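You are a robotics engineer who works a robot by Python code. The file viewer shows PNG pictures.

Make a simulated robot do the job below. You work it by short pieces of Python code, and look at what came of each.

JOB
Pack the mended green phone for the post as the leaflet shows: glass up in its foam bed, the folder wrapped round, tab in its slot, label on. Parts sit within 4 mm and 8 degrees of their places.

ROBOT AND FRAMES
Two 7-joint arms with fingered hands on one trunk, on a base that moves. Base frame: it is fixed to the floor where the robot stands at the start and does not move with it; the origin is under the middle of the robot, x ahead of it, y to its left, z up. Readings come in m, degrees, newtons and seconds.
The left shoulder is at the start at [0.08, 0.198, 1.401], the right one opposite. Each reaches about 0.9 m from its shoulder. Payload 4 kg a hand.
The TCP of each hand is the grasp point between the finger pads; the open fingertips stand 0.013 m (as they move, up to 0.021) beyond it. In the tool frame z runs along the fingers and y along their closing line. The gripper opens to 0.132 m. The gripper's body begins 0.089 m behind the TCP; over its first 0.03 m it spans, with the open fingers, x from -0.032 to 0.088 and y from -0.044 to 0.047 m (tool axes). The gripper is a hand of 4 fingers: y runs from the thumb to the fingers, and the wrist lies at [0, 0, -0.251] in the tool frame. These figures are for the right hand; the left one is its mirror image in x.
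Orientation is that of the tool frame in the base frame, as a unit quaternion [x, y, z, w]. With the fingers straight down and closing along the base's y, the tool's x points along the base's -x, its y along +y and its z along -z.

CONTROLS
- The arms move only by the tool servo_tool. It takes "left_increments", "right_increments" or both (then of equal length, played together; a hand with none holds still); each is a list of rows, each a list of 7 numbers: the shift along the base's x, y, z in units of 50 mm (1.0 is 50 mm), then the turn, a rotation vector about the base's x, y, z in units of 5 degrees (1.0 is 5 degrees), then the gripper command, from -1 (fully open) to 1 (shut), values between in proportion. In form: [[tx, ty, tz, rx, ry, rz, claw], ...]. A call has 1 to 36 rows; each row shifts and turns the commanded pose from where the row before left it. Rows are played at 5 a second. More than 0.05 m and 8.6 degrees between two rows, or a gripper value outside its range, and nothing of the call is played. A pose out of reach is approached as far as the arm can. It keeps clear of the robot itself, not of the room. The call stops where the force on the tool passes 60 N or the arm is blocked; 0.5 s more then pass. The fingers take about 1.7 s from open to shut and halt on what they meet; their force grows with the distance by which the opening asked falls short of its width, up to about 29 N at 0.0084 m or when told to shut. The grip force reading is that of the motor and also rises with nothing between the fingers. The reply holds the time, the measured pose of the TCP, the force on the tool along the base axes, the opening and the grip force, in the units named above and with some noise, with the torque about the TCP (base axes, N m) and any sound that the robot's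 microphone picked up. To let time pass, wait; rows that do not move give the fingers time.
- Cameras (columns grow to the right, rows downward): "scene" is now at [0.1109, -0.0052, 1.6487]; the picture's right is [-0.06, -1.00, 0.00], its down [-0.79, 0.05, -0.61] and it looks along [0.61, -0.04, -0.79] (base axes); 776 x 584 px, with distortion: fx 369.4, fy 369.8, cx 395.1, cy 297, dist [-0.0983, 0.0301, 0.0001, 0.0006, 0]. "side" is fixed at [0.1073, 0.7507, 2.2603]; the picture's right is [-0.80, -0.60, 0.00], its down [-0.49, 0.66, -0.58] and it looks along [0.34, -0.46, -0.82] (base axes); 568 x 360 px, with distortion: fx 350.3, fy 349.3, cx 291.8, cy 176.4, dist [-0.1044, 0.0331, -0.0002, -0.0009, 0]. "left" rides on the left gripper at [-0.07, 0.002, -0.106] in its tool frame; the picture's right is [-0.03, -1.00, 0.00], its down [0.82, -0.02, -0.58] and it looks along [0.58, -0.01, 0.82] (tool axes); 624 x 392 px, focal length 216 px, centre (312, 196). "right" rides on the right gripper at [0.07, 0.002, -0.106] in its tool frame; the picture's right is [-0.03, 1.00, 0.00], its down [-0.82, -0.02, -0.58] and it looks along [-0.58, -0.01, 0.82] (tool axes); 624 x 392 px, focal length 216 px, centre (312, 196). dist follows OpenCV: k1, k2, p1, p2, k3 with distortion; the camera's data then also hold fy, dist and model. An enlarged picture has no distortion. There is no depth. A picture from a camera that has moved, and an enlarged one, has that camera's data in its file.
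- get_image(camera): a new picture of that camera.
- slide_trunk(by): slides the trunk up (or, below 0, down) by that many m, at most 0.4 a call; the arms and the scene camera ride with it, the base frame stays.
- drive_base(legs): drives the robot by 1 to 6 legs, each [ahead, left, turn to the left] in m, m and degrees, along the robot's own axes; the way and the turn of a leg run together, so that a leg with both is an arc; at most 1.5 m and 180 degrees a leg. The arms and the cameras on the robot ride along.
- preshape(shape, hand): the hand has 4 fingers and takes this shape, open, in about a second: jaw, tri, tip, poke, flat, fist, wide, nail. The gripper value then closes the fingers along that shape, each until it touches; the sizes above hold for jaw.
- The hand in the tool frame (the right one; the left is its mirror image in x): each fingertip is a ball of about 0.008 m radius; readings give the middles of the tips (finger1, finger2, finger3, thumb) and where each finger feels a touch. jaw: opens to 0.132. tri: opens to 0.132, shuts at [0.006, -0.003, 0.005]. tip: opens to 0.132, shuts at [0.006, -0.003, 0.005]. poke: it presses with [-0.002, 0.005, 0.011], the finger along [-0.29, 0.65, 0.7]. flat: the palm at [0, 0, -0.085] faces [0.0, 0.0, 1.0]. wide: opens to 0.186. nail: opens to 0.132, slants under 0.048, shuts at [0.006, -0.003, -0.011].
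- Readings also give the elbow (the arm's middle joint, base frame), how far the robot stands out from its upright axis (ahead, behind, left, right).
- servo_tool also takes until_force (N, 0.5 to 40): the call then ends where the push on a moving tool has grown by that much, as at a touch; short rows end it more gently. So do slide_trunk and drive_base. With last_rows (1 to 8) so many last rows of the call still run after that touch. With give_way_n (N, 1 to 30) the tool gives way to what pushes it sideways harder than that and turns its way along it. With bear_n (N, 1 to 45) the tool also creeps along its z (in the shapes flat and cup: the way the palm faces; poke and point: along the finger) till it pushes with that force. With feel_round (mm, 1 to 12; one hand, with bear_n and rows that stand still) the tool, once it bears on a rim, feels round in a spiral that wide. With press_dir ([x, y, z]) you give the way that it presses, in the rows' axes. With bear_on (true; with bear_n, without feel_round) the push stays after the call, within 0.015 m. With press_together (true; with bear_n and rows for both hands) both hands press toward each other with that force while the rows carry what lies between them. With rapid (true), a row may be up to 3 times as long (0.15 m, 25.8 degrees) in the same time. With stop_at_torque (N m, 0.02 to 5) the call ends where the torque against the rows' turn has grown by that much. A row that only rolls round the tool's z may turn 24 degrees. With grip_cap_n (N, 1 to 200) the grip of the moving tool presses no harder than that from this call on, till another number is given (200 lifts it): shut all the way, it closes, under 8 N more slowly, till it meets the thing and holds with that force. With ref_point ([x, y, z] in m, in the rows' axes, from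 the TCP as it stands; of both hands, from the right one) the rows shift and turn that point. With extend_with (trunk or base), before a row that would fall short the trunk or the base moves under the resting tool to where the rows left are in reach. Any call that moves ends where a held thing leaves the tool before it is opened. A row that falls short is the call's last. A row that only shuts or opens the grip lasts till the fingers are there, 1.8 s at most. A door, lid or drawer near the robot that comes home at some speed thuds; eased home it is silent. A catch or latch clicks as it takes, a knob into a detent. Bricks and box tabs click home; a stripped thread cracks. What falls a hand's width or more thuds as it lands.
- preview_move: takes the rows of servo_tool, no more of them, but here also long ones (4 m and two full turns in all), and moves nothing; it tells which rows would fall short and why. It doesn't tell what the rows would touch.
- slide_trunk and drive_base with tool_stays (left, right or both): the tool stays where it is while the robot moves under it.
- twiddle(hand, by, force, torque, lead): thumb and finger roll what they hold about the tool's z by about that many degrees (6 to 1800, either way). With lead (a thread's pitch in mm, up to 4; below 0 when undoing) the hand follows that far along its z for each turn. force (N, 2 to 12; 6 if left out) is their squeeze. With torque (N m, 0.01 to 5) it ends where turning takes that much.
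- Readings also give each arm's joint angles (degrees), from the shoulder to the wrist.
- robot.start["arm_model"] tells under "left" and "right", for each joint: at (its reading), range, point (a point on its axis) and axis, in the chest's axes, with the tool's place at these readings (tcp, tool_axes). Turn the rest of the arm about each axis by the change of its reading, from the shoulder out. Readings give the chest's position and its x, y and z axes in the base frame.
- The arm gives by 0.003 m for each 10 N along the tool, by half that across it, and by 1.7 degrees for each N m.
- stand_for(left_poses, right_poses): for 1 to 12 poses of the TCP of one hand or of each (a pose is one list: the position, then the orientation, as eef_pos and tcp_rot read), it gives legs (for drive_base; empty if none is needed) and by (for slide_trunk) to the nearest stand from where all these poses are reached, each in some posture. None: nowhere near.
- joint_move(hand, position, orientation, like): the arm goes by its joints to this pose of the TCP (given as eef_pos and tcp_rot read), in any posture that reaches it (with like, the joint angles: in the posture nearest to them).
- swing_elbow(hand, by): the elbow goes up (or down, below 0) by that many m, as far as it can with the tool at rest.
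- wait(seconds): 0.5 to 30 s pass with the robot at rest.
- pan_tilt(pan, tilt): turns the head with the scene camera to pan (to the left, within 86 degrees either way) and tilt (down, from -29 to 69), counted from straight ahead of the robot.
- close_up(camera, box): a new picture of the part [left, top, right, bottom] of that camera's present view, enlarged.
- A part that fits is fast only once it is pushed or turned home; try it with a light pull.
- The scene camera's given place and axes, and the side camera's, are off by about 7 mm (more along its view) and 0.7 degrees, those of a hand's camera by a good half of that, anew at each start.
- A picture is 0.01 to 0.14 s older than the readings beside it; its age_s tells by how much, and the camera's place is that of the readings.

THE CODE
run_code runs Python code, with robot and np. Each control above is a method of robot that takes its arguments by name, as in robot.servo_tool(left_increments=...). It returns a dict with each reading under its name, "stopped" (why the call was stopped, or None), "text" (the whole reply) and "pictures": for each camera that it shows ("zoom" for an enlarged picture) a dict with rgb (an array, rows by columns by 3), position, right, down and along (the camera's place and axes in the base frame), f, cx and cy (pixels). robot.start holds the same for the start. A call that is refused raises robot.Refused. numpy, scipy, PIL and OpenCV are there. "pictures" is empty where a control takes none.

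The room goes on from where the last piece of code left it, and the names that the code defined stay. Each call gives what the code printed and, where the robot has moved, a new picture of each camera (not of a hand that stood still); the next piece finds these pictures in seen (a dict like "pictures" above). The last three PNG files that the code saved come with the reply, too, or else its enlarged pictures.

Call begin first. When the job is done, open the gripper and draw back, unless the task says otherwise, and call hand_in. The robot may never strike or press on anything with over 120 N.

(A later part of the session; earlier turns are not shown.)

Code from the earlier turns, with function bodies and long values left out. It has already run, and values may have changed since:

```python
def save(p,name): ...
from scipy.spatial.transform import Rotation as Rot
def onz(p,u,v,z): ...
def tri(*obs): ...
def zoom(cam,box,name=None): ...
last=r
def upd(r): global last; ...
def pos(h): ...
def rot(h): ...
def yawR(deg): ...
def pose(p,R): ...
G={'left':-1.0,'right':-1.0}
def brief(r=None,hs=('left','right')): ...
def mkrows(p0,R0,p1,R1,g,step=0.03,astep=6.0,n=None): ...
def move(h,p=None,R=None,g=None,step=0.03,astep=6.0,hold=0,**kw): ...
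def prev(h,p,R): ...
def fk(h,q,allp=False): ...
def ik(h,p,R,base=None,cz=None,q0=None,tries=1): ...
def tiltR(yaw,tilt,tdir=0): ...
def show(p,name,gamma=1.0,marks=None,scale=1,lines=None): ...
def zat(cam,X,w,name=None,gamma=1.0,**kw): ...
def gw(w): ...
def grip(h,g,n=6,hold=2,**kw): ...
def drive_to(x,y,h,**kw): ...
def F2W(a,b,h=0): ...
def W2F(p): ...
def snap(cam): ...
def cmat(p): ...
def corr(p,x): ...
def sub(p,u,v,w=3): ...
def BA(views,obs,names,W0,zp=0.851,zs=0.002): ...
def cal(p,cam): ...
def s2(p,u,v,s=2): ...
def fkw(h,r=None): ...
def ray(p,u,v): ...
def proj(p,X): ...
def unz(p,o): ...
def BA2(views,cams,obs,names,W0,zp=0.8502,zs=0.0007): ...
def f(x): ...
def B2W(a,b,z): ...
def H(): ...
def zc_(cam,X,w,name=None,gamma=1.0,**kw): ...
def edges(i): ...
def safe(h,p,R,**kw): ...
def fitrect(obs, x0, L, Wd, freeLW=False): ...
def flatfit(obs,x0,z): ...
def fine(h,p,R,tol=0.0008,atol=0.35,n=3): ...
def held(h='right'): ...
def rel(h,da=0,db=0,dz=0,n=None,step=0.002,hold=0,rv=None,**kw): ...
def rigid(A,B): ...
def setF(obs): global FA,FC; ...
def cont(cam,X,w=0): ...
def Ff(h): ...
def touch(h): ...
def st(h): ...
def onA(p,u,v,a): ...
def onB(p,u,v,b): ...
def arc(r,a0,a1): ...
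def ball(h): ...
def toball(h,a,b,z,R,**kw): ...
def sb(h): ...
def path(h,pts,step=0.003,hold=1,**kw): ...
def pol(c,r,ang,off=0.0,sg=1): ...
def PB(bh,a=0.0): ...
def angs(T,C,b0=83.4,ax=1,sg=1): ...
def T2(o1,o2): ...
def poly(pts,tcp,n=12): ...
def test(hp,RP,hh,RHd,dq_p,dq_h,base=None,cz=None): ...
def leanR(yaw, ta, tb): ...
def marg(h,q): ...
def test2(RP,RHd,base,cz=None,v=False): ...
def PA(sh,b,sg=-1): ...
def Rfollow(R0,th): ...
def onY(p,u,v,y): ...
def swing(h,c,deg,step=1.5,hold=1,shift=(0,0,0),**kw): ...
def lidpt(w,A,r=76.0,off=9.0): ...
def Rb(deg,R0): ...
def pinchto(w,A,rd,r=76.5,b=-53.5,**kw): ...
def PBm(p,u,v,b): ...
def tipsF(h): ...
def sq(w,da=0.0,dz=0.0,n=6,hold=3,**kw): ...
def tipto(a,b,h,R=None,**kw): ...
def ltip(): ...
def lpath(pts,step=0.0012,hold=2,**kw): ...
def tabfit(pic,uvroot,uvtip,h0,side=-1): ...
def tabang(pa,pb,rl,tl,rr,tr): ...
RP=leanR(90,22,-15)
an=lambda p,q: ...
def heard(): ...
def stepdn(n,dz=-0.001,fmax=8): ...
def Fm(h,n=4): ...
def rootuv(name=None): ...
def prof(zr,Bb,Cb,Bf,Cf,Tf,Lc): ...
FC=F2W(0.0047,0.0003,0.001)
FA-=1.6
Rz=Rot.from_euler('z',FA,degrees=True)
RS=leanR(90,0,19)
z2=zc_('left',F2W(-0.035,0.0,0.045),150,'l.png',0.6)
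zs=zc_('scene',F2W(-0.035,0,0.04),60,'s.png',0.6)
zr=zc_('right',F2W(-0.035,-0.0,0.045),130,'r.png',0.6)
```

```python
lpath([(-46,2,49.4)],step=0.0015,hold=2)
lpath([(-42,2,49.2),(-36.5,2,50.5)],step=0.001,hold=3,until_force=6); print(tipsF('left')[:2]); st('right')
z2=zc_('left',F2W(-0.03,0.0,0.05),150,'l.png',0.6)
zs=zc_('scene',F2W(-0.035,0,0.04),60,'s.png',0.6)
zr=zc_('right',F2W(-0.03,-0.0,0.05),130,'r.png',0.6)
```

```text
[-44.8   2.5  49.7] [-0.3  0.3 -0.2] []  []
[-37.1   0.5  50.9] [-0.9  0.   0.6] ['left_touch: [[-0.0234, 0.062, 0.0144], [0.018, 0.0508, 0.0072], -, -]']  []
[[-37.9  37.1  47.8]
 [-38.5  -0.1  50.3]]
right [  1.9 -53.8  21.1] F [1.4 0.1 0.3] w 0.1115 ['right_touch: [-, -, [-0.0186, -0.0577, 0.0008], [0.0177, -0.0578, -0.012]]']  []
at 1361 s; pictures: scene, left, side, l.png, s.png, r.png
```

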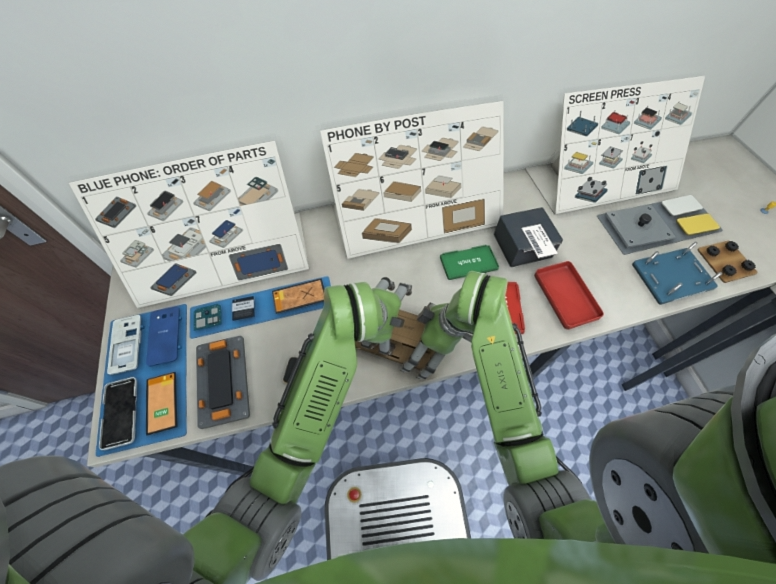

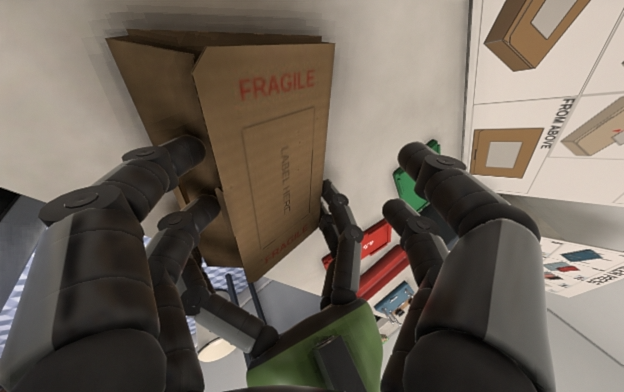

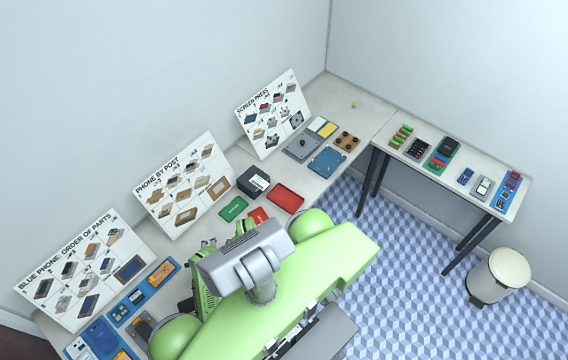

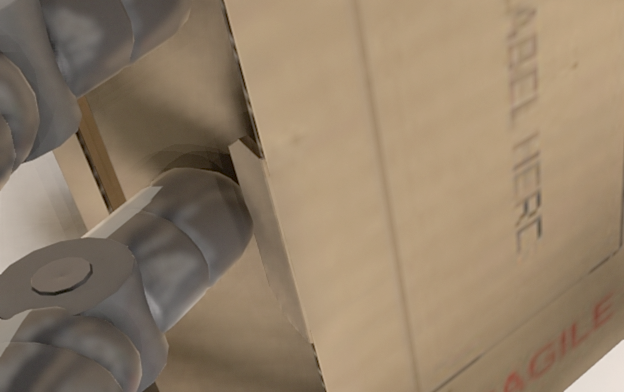

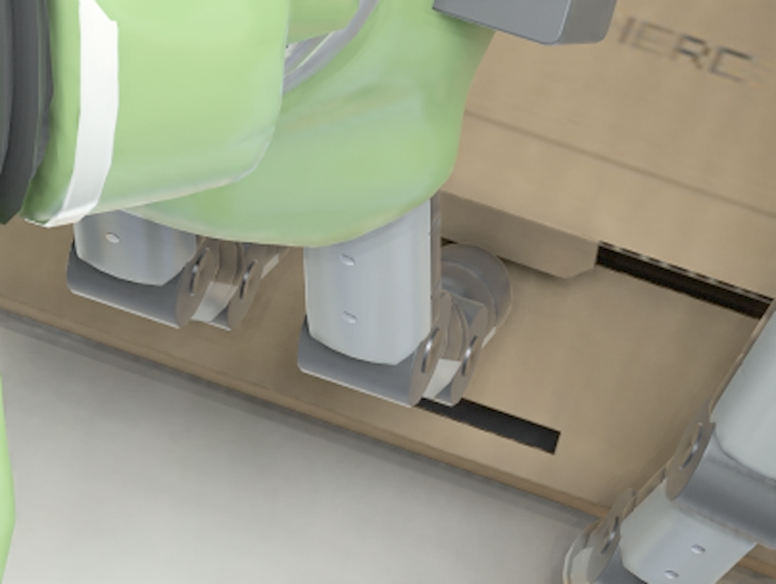

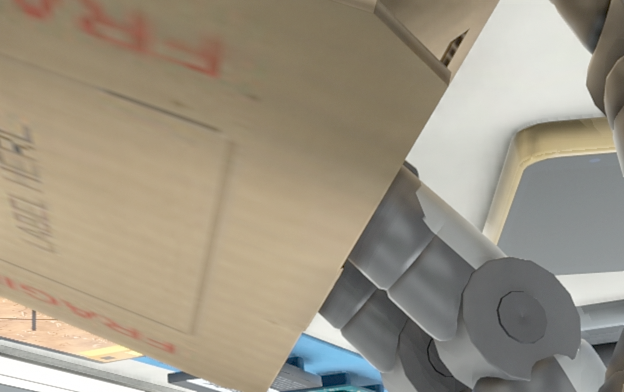

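```python
rr=T2((z2,312,343),(zs,599,241)); print('root R',rr); tabfit(zs,(599,241),(565,279),rr[0][2])
rel('left',0.004,0,0.001,step=0.0008,hold=3,until_force=6); print(ltip().round(1),Ff('left'),touch('left'))
zs0=zc_('scene',F2W(-0.035,0,0.04),60,'s0.png',0.6)
rel('left',0.003,0,0.0003,step=0.0008,hold=3,until_force=6); print(ltip().round(1),Ff('left'),touch('left'),tipsF('left')[1]); st('right')
z2=zc_('left',F2W(-0.025,0.0,0.05),150,'l.png',0.6)
zs=zc_('scene',F2W(-0.035,0,0.04),60,'s.png',0.6)
```

```text
root R (array([-28. , -19.5,  62.5]), [0.0, 0.0])
root [-28.  -19.5  62.5] (np.float64(3.4404996694583665), np.float64(249.0), array([-31.9, -15.9,  52.3]))
[-32.9   1.6  51.1] [-0.6  0.1 -0.7] []
[-30.9   0.2  52.3] [-1.9 -0.1  0.3] ['left_touch: [[-0.0232, 0.0622, 0.014], -, -, -]'] [-31.2   0.4  52.2]
right [  1.9 -53.8  21.3] F [ 0.3 -0.4 -0.3] w 0.1124 ['right_touch: [-, -, [-0.0188, -0.0576, 0.0015], -]']  []
at 1365 s; pictures: scene, left, side, s0.png, l.png, s.png
```

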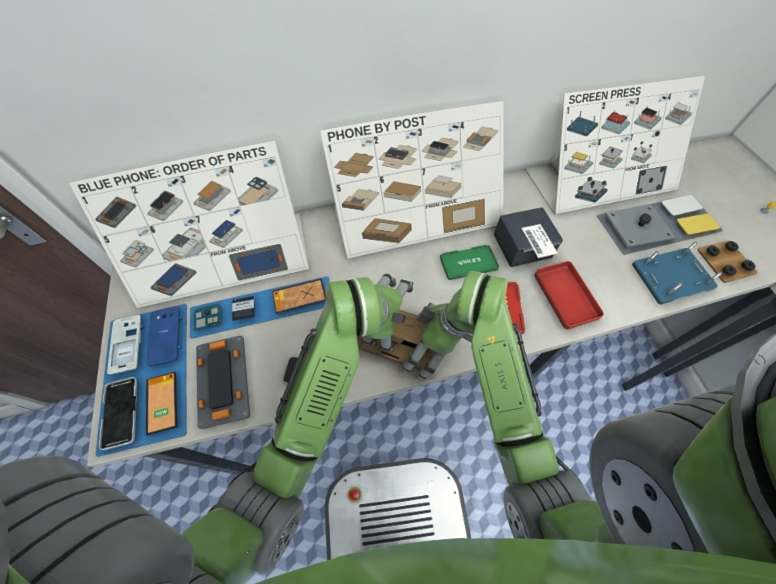

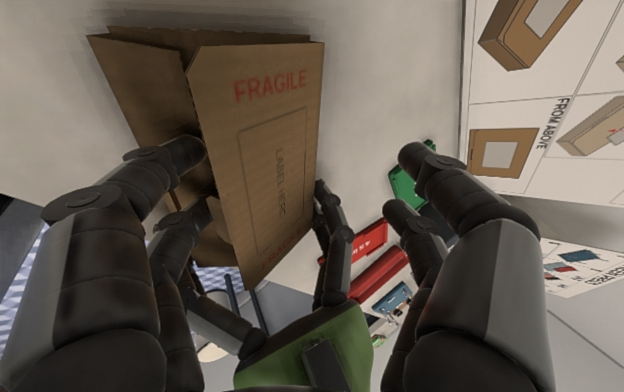

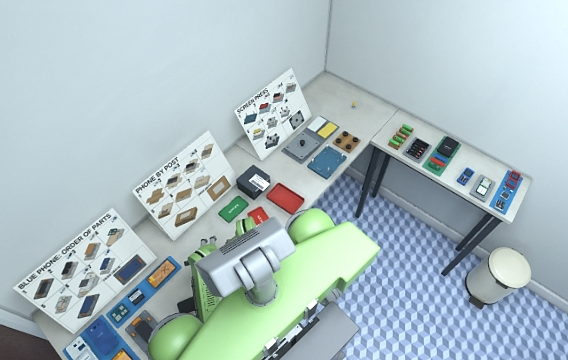

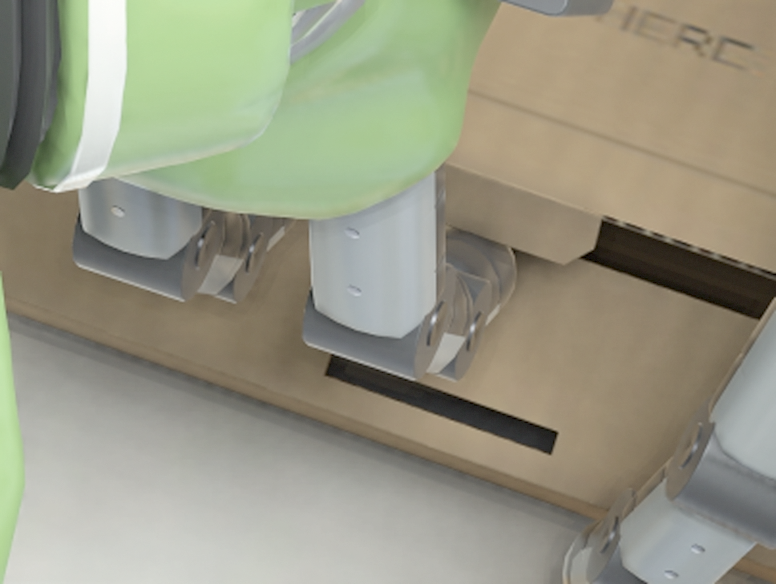

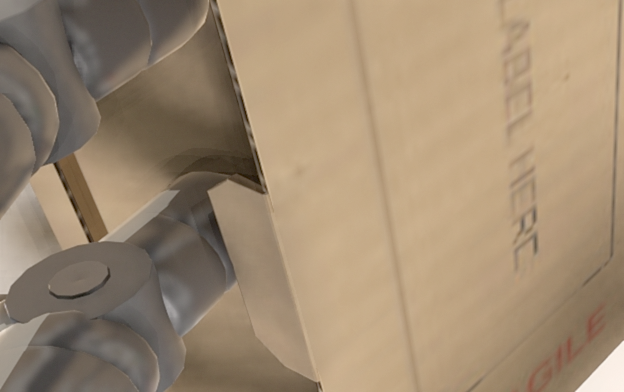

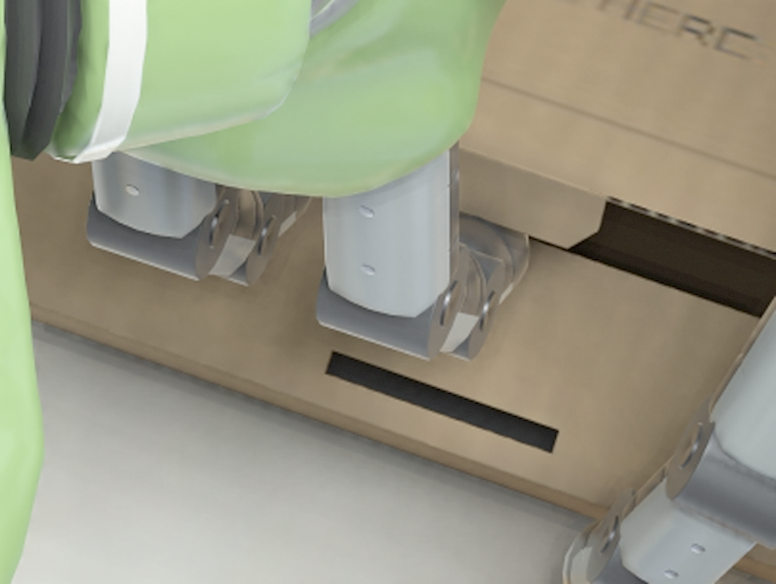

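```python
lpath([(-50,3,54),(-58,10,85)],step=0.003,hold=1)
RL=leanR(90,24,-3)
safe('left',F2W(-0.035,0.03,0.11),RL,step=0.008,hold=0)
grip('left',gw(0.014),n=4,hold=5); print(last['left_fingertips'],last['left_grip_width'])
safe('left',F2W(-0.035,0.025,0.09),RL,step=0.006,hold=2); print(tipsF('left'))
z2=zc_('left',F2W(-0.03,0.0,0.05),150,'l.png',0.6)
zs=zc_('scene',F2W(-0.035,0,0.04),60,'s.png',0.6)
zr=zc_('right',F2W(-0.0,-0.05,0.05),330,'r.png',0.6)
```

```text
[-56.4  10.4  84. ] [-0.9 -0.5  0. ] []  []
[[-0.0182, 0.0143, 0.0052], [0.0187, 0.0143, 0.0057], [0.0174, -0.0151, 0.005], [-0.0177, -0.0147, 0.0055]] 0.0143
[[-46.3  42.2  78.4]
 [-46.5   5.4  79.8]
 [-19.9   7.   92.3]
 [-19.7  42.   90. ]]
at 1376 s; pictures: scene, left, side, l.png, s.png, r.png
```

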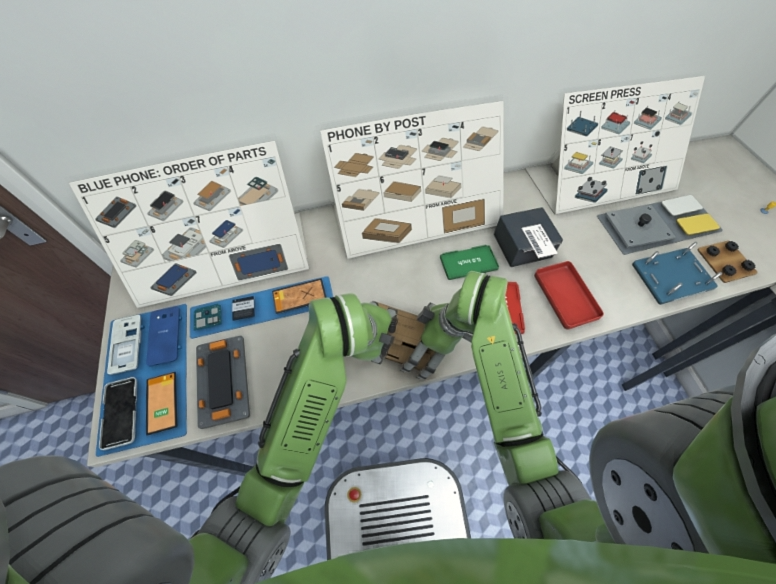

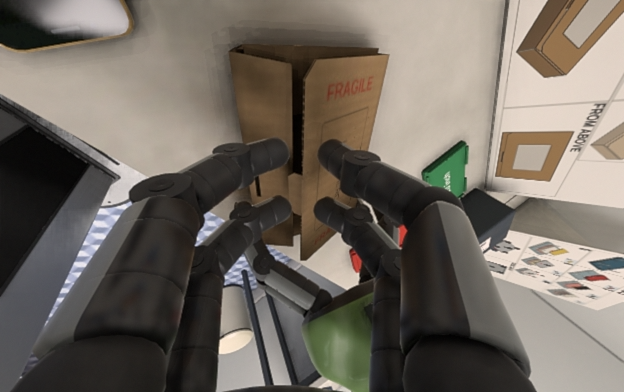

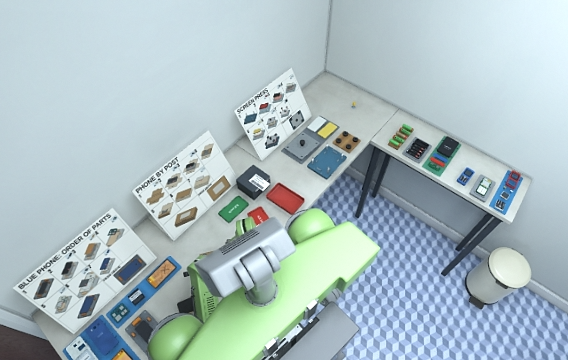

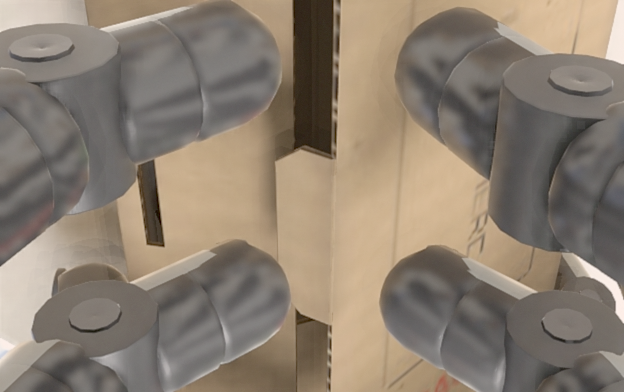

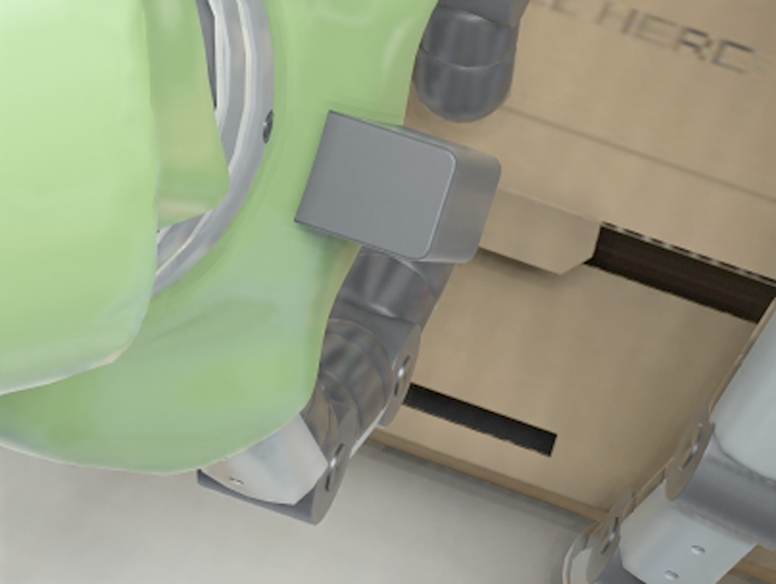

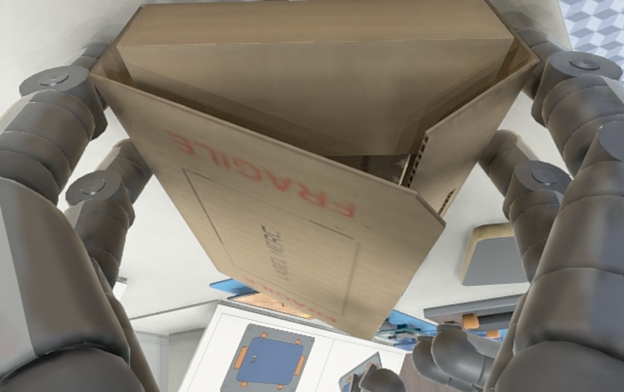

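```python
rr=T2((z2,331,325),(zs,602,222)); print('root R',rr); tabfit(zs,(602,222),(560,275),rr[0][2])
Cb=onB(zr,90,76,-0.0834)*1000; Lc=onB(zr,418,191,-0.0834)*1000; print(Cb,Lc,an(Cb,Lc))
print('ball inner back',T2((z2,428,296),(zs,463,72)),tipsF('left')[2])
```

```text
root R (array([-26.1, -19.3,  65.6]), [0.0, 0.0])
root [-26.2 -19.3  65.6] (np.float64(3.436269947743193), np.float64(177.0), array([-37. , -15.7,  66.2]))
[ 57.1888 -83.4     28.6369] [-19.2775 -83.4     62.293 ] 156.24363587686963
ball inner back (array([-20. ,   5.8,  89.7]), [0.0001, 0.0001]) [-19.9   7.   92.3]
at 1376 s; pictures: none, as the robot has not moved
```

```python
grip('left',gw(0.0115),n=1,hold=8); print(last['left_fingertips'])
TL=np.array(last['left_fingertips'][1])
lpath([(-46,1,72),(-44,1,63.2)],step=0.002,hold=2,until_force=4); print(tipsF('left'))
xh=np.array([0.914,0,-0.407])
rel('left',*(xh*0.010),step=0.001,hold=3,until_force=8); print(ltip().round(1),Ff('left'),touch('left')); print(tipsF('left')); st('right')
z2=zc_('left',F2W(-0.028,0.0,0.06),120,'l.png',0.6)
zs=zc_('scene',F2W(-0.03,0,0.05),50,'s.png',0.6)
```

```text
[[-0.0178, 0.0126, 0.0051], [0.0177, 0.0131, 0.0045], [0.0181, -0.0128, 0.0047], [-0.0184, -0.0141, 0.006]]
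[-44.2   1.4  61.7] [ 0.4  0.6 -0.6] []  []
[[-43.1  36.8  59.7]
 [-44.2   1.4  61.7]
 [-20.5   1.2  72.1]
 [-18.4  37.6  69.7]]
[-34.5   2.9  58.5] [-0.4 -0.3  0.4] ['left_touch: [-, [0.0178, 0.0082, 0.0101], -, -]']
[[-33.4  38.4  56.5]
 [-34.9   2.   56.5]
 [-10.7   2.8  68.9]
 [ -8.6  39.2  66.5]]
right [  1.8 -53.8  21.2] F [1.  0.4 0.5] w 0.1117 ['right_touch: [-, [-0.0187, 0.0569, 0.0036], [-0.019, -0.0575, 0.0013], -]']  []
at 1385 s; pictures: scene, left, side, l.png, s.png
```

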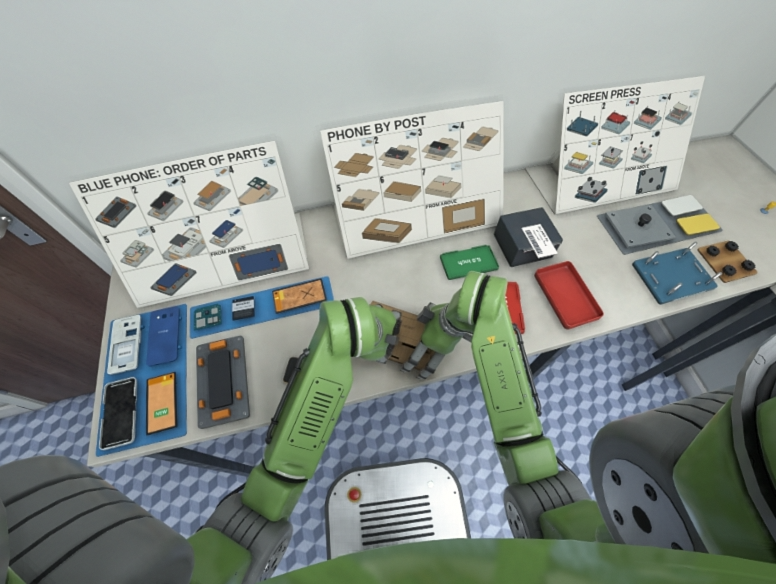

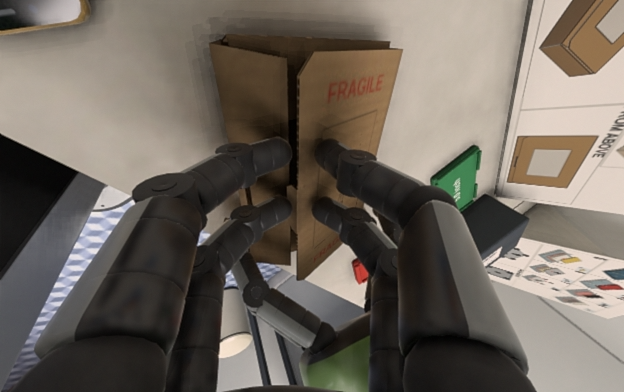

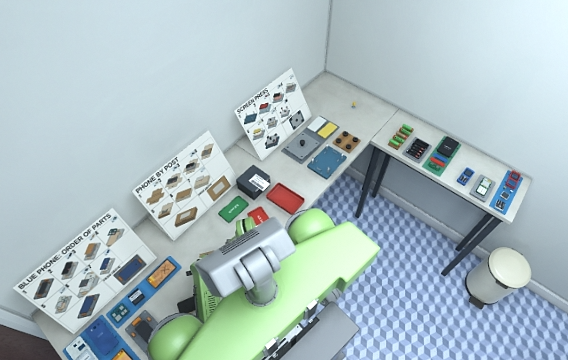

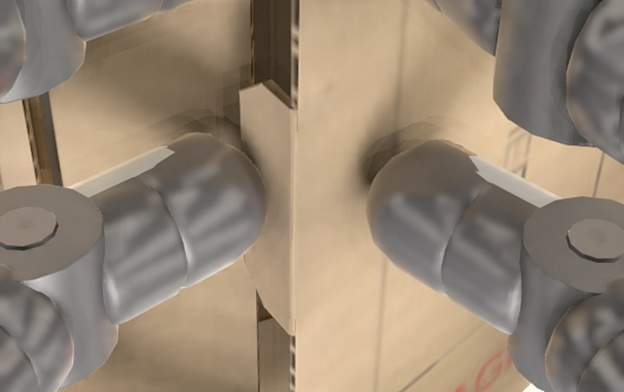

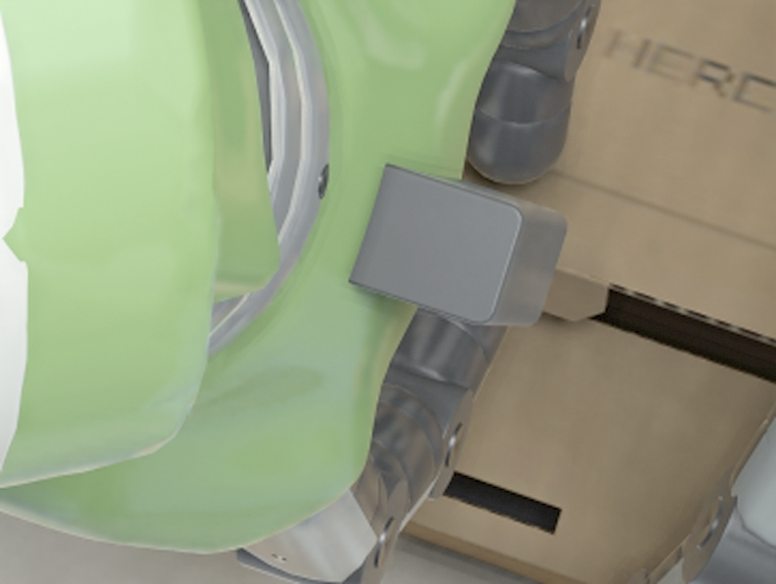

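```python
import re
def touches(h):
    t=touch(h)
    if not t: return [None]*4
    s=t[0].split(':',1)[1].strip().replace('-,','None,').replace(', -]',', None]')
    return eval(s)
def foldread():
    t=touches('left'); c=np.array(last['left_fingertips'][1])
    a=None
    if t[1] is not None:
        n=Rz.inv().apply(rot('left').apply(np.array(t[1])-c)); a=270+np.degrees(np.arctan2(n[2],n[0]))
    print(ltip().round(1),tipsF('left')[1],Ff('left'),['T' if x else '-' for x in t],'tab abs',a,'R',Ff('right'))
for i in range(3):
    rel('left',*(xh*0.002),step=0.001,hold=3,until_force=8); foldread()
z2=zc_('left',F2W(-0.026,0.0,0.06),120,'l.png',0.6)
zs=zc_('scene',F2W(-0.03,0,0.05),50,'s.png',0.6)
```

```text
[-33.    1.3  57.3] [-33.9   1.2  56.6] [-1.3 -0.4  0.4] ['-', 'T', '-', '-'] tab abs 269.9948910129307 R [ 0.4 -0.4 -0.2]
[-31.7   1.7  55.3] [-32.6   1.6  54.6] [-1.2  0.2  1.1] ['-', 'T', '-', '-'] tab abs 274.77016807452605 R [ 1.4  0.1 -0.5]
[-29.6   1.4  56. ] [-30.5   1.4  55.3] [-2.2  0.7  0.9] ['T', 'T', '-', 'T'] tab abs 280.1330656144219 R [ 1.6 -0.3 -1.2]
at 1390 s; pictures: scene, left, side, l.png, s.png
```

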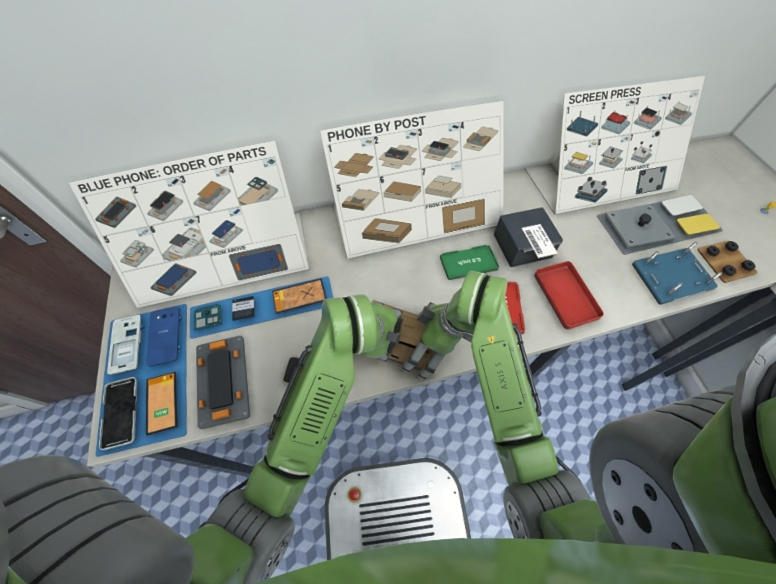

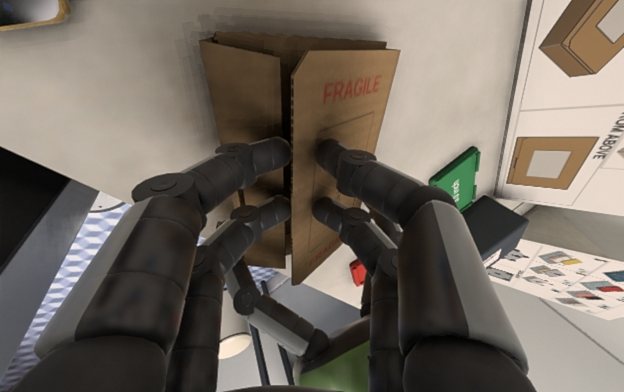

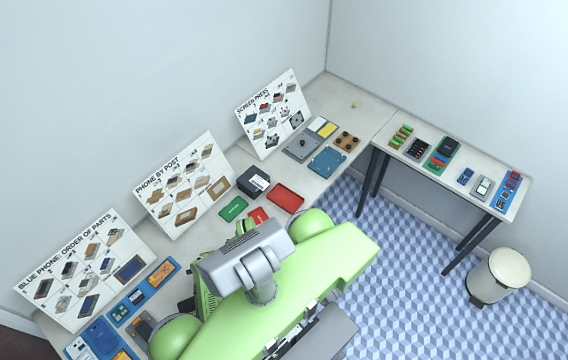

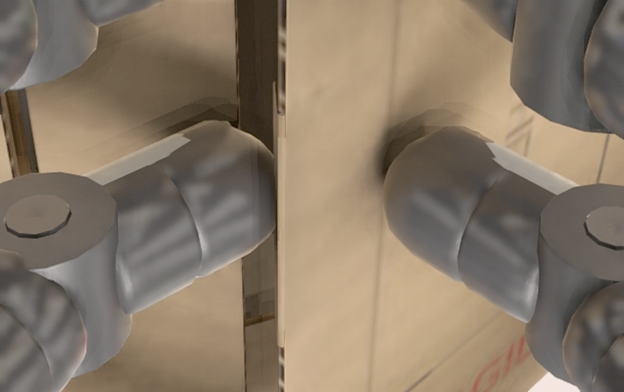

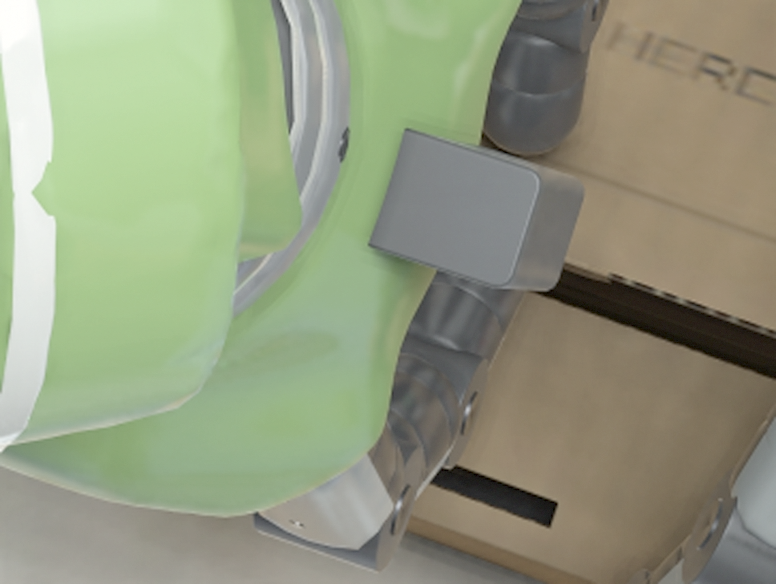

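```python
upd(robot.wait(seconds=3))
rel('left',*(-xh*0.017),step=0.002,hold=1)
rel('left',-0.012,0.006,0.035,step=0.005,hold=3)
z2=zc_('left',F2W(-0.026,0.0,0.06),120,'l.png',0.6)
safe('left',F2W(-0.06,0.065,0.14),leanR(90,24,-12),step=0.01,hold=2)
z3=zc_('left',F2W(-0.026,0.0,0.055),90,'l2.png',0.6)
zs=zc_('scene',F2W(-0.03,0,0.05),50,'s.png',0.6)
```

```text
at 1399 s; pictures: scene, left, side, l.png, l2.png, s.png
```

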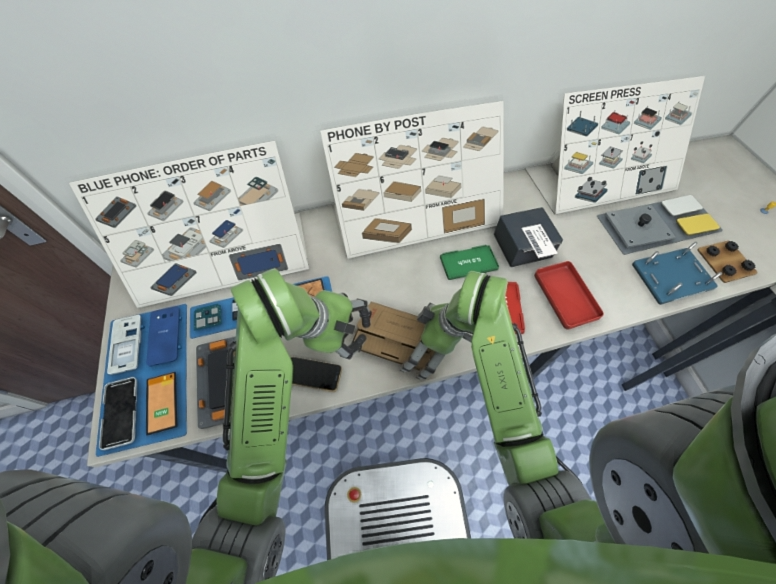

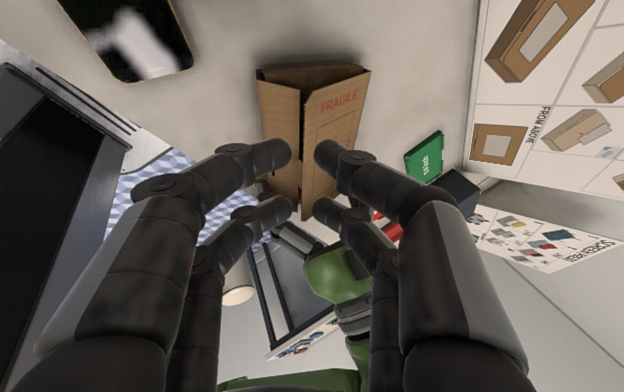

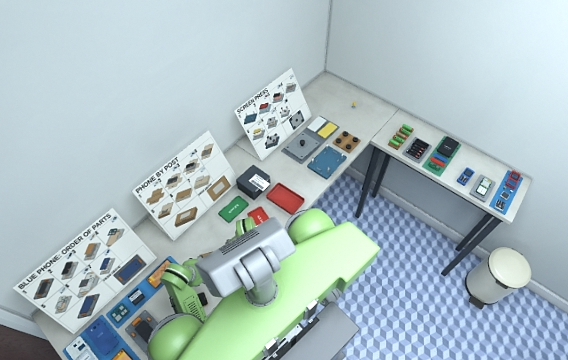

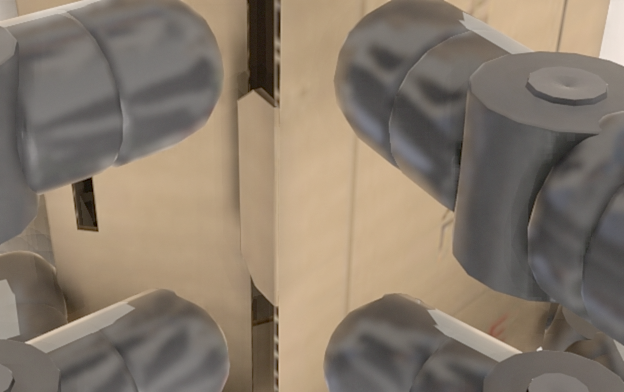

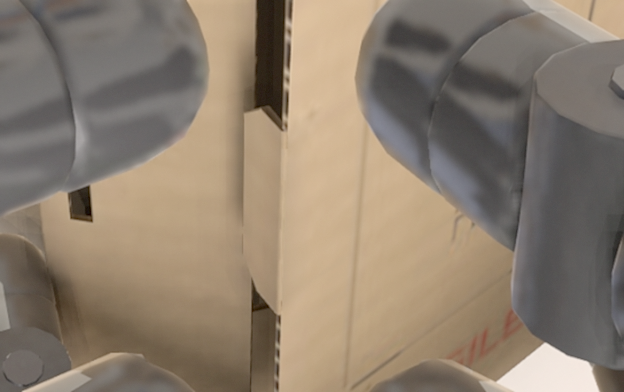

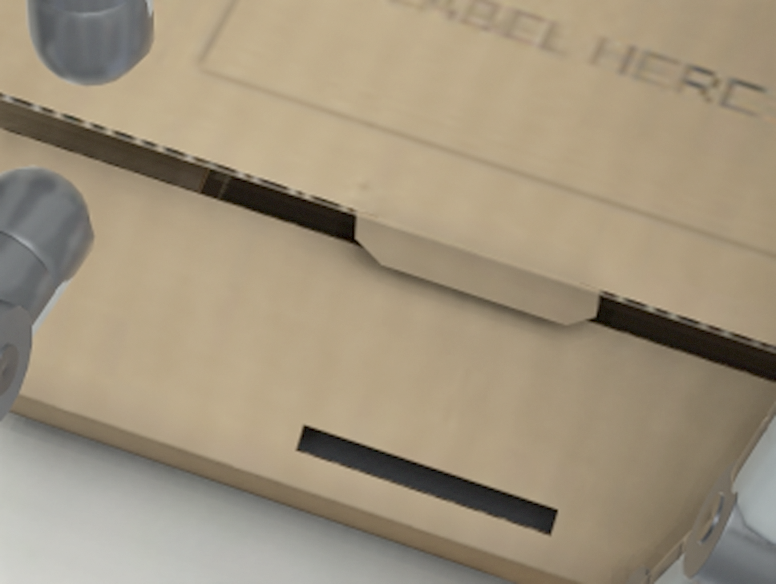

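```python
tabang(z3,zs,[(282,130),(356,213)],[(244,113),(383,265)],[(278,312),(600,292)],[(243,255),(567,326)])
zr=zc_('right',F2W(-0.0,-0.05,0.05),330,'r.png',0.6)
```

```text
(array([-28.3,  18.2,  61.1]), [0.0001, 0.0001])
(array([-29.9,  13.7,  50. ]), [0.0001, 0.0001])
(array([-27.7, -18.1,  61.2]), [0.0001, 0.0001])
(array([-29.9, -14.1,  50.7]), [0.0002, 0.0002])
abs 262 len 11.2
abs 258 len 10.7
at 1399 s; pictures: r.png
```

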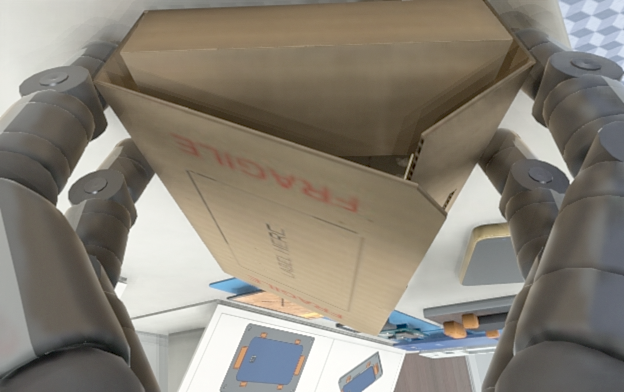

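```python
safe('left',F2W(-0.045,0.06,0.15),RP,step=0.01,hold=1)
upd(robot.preshape(shape='poke',hand='left')); G['left']=-1
grip('left',1,n=3,hold=4)
toball('left',-0.048,0.06,0.15,RP,step=0.01,hold=1)
sq(0.106,-0.001,0,n=1,hold=6,grip_cap_n=6)
zs=rootuv('s0.png')
sq(0.094,0,0,n=3,hold=7); print(heard())
z2=zc_('left',F2W(-0.04,0.0,0.04),90,'l.png',0.6)
zs=rootuv('s.png')
```

```text
right [ -0.1 -54.4  21.9] F [ 0.2  0.2 -0.4] w 0.1044 ['right_touch: [-, [-0.0196, 0.0519, 0.0051], [-0.0189, -0.053, 0.0059], [0.0186, -0.0526, -0.0143]]']  []
[[-58.  -69.8  10.4]
 [-59.  -36.   22.7]
 [ 59.6 -35.3  22. ]
 [ 58.9 -69.4  10.3]] 0.4
right [ -0.1 -54.4  22.1] F [-0.1  0.   0.5] w 0.0978 ['right_touch: [[0.0184, 0.0494, 0.0064], [-0.0185, 0.0502, 0.0063], [-0.0182, -0.0501, 0.0056], [0.0188, -0.0513, 0.0068]]']  []
[[-56.5 -70.8  11.1]
 [-55.2 -35.1  22.6]
 [ 55.  -36.   21.9]
 [ 57.3 -69.3   9.9]] 6.4
[]
at 1417 s; pictures: scene, right, left, side, s0.png, l.png, s.png
```

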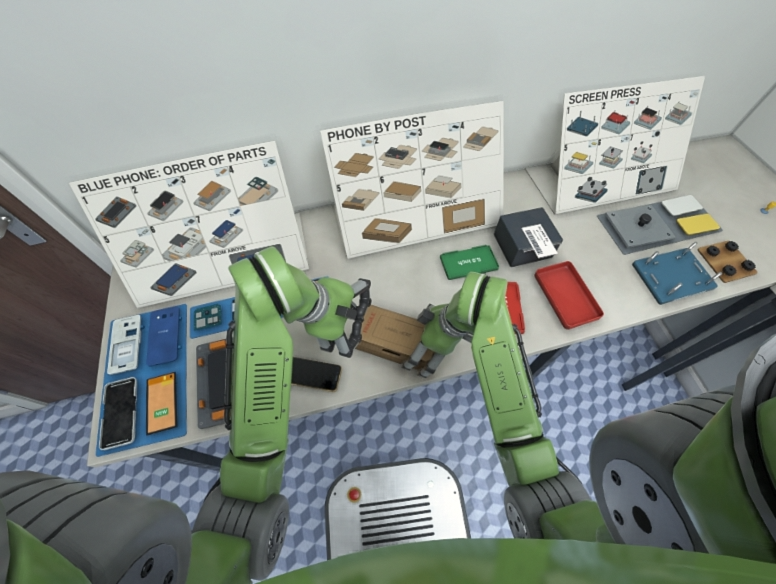

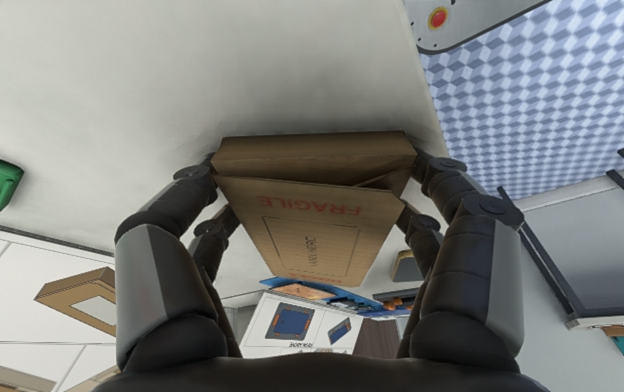

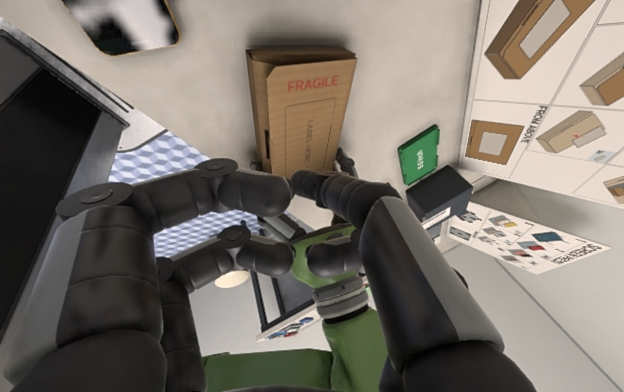

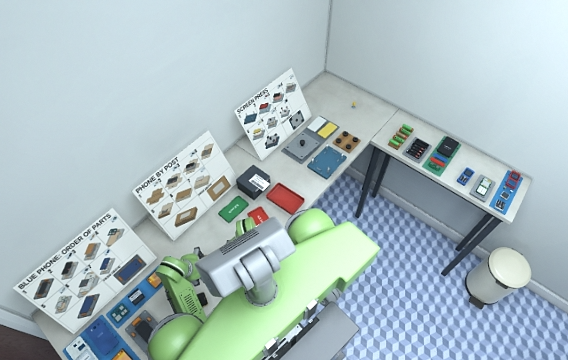

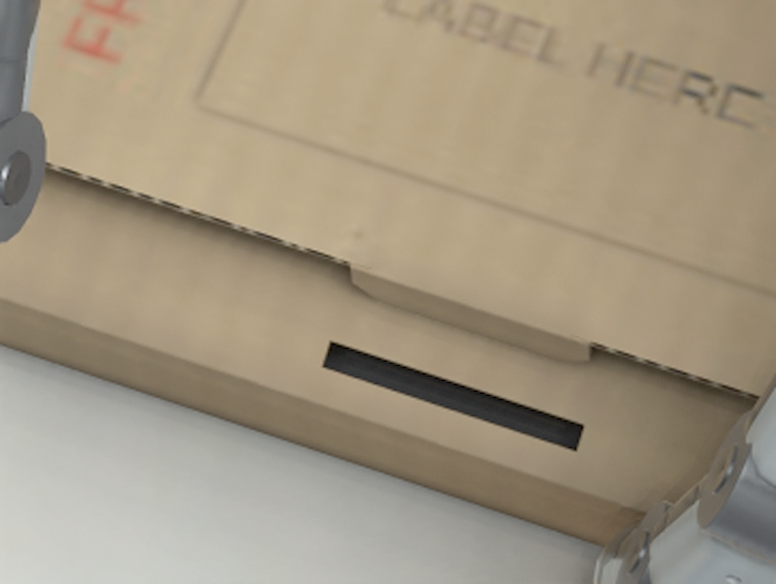

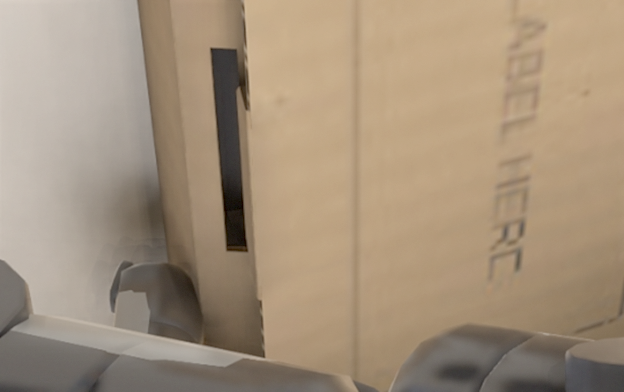

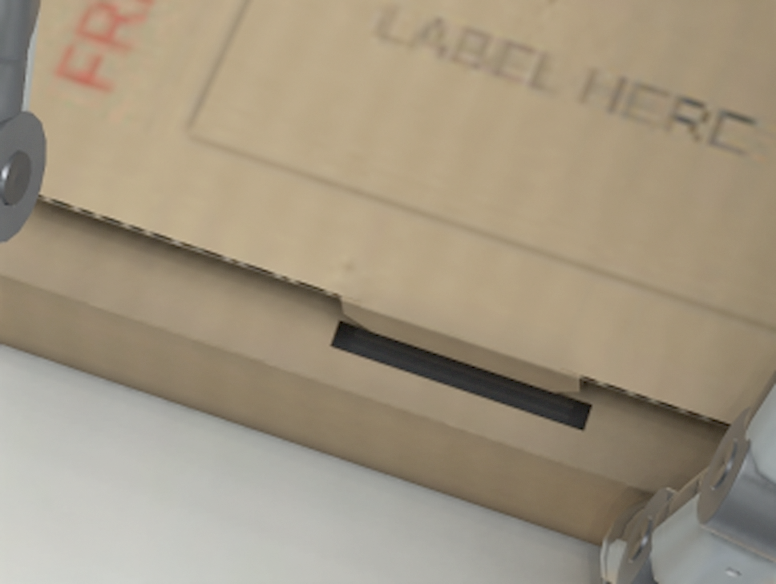

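```python
st('right'); sb('left')
print('root L',T2((z2,249,110),(zs,340,298)),'root R',T2((z2,259,299),(zs,581,377)))
print('tip L',T2((z2,237,90),(zs,371,334)),'tip R',T2((z2,246,236),(zs,554,394)))
print('slot front L',T2((z2,210,48),(zs,331,346)),'rear L',T2((z2,237,49),(zs,339,320)))
print('slot front R',T2((z2,226,251),(zs,584,430)),'rear R',T2((z2,248,251),(zs,592,404)))
z2=zc_('left',F2W(-0.042,0.0,0.038),60,'l.png',0.6)
zs=zc_('scene',F2W(-0.042,0,0.035),36,'s.png',0.6)
```

```text
right [ -0.1 -54.4  22.1] F [-0.1  0.   0.5] w 0.0978 ['right_touch: [[0.0184, 0.0494, 0.0064], [-0.0185, 0.0502, 0.0063], [-0.0182, -0.0501, 0.0056], [0.0188, -0.0513, 0.0068]]']  []
left ball [-47.9  59.  150.3] F [ 0.5 -0.7  0.2] []  []
root L (array([-43.3,  17.7,  43.2]), [0.0001, 0.0001]) root R (array([-43. , -18.6,  43.3]), [0.0002, 0.0002])
tip L (array([-42.6,  13.5,  31.6]), [0.0, 0.0]) tip R (array([-42.4, -14.5,  32. ]), [0.0, 0.0])
slot front L (array([-45.4,  18.9,  28.2]), [0.0003, 0.0003]) rear L (array([-41.6,  19. ,  29.4]), [0.0002, 0.0002])
slot front R (array([-45.1, -20. ,  28.6]), [0.0002, 0.0002]) rear R (array([-41.4, -19.9,  29.7]), [0.0003, 0.0003])
at 1417 s; pictures: l.png, s.png
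```

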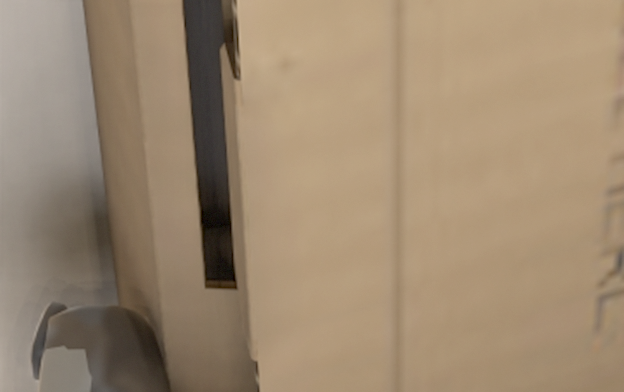

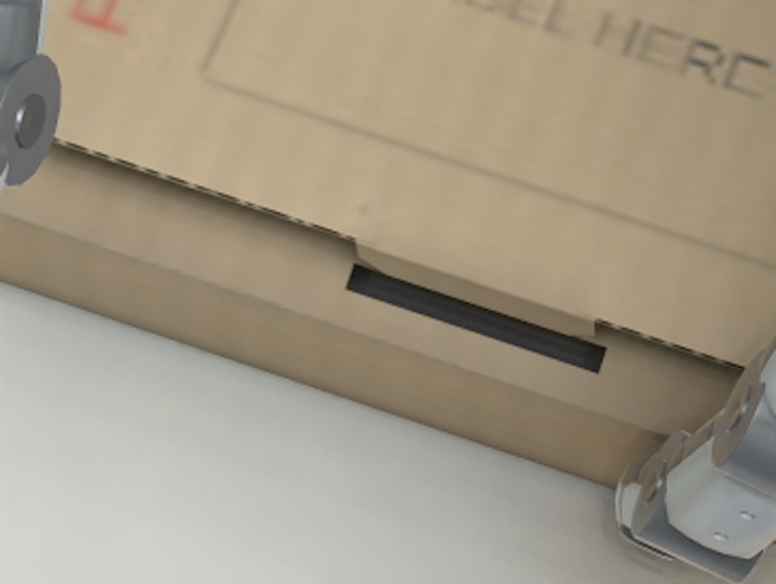

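```python
sq(0.088,0,0,n=1,hold=5,grip_cap_n=12)
toball('left',-0.031,0.05,0.062,RP,step=0.008,hold=2); sb('left')
path('left',[(-0.031,0.05,0.0505)],step=0.0012,hold=3,until_force=3); sb('left')
zs=zc_('scene',F2W(-0.042,0,0.035),36,'s0.png',0.6)
stepdn(4,fmax=3)
zs=zc_('scene',F2W(-0.042,0,0.035),36,'s.png',0.6)
z2=zc_('left',F2W(-0.042,-0.012,0.033),70,'l.png',0.6)
```

```text
right [ -0.2 -54.4  22.3] F [-1.   0.1  0. ] w 0.0969 ['right_touch: [[0.0186, 0.0507, 0.0059], [-0.0182, 0.0494, 0.0053], [-0.0182, -0.0502, 0.0054], [0.0191, -0.0509, 0.0063]]']  []
[[-54.9 -69.7  10.6]
 [-55.4 -35.1  22.8]
 [ 54.8 -36.   22.1]
 [ 56.2 -69.4  10.8]] 12.0
left ball [-31.   51.1  60.3] F [-0.   0.4 -0.3] []  []
left ball [-31.7  47.9  51.1] F [ 0.2  0.4 -0.3] []  []
0 [-31.9  48.9  50.5] [ 0.1 -0.1  0.5] - [] R [0.8 0.3 0.5]
1 [-32.3  48.1  50.2] [ 0.6 -0.2  1.4] touch [] R [-0.8 -0.1  0.3]
2 [-31.3  49.4  48.7] [-0.1 -0.6  0.3] - [] R [-0.5  1.  -0.8]
3 [-31.4  49.3  48.2] [ 0.4 -0.5  0.5] touch [] R [ 1.5 -0.1  0.1]
at 1429 s; pictures: scene, left, side, s0.png, s.png, l.png
```

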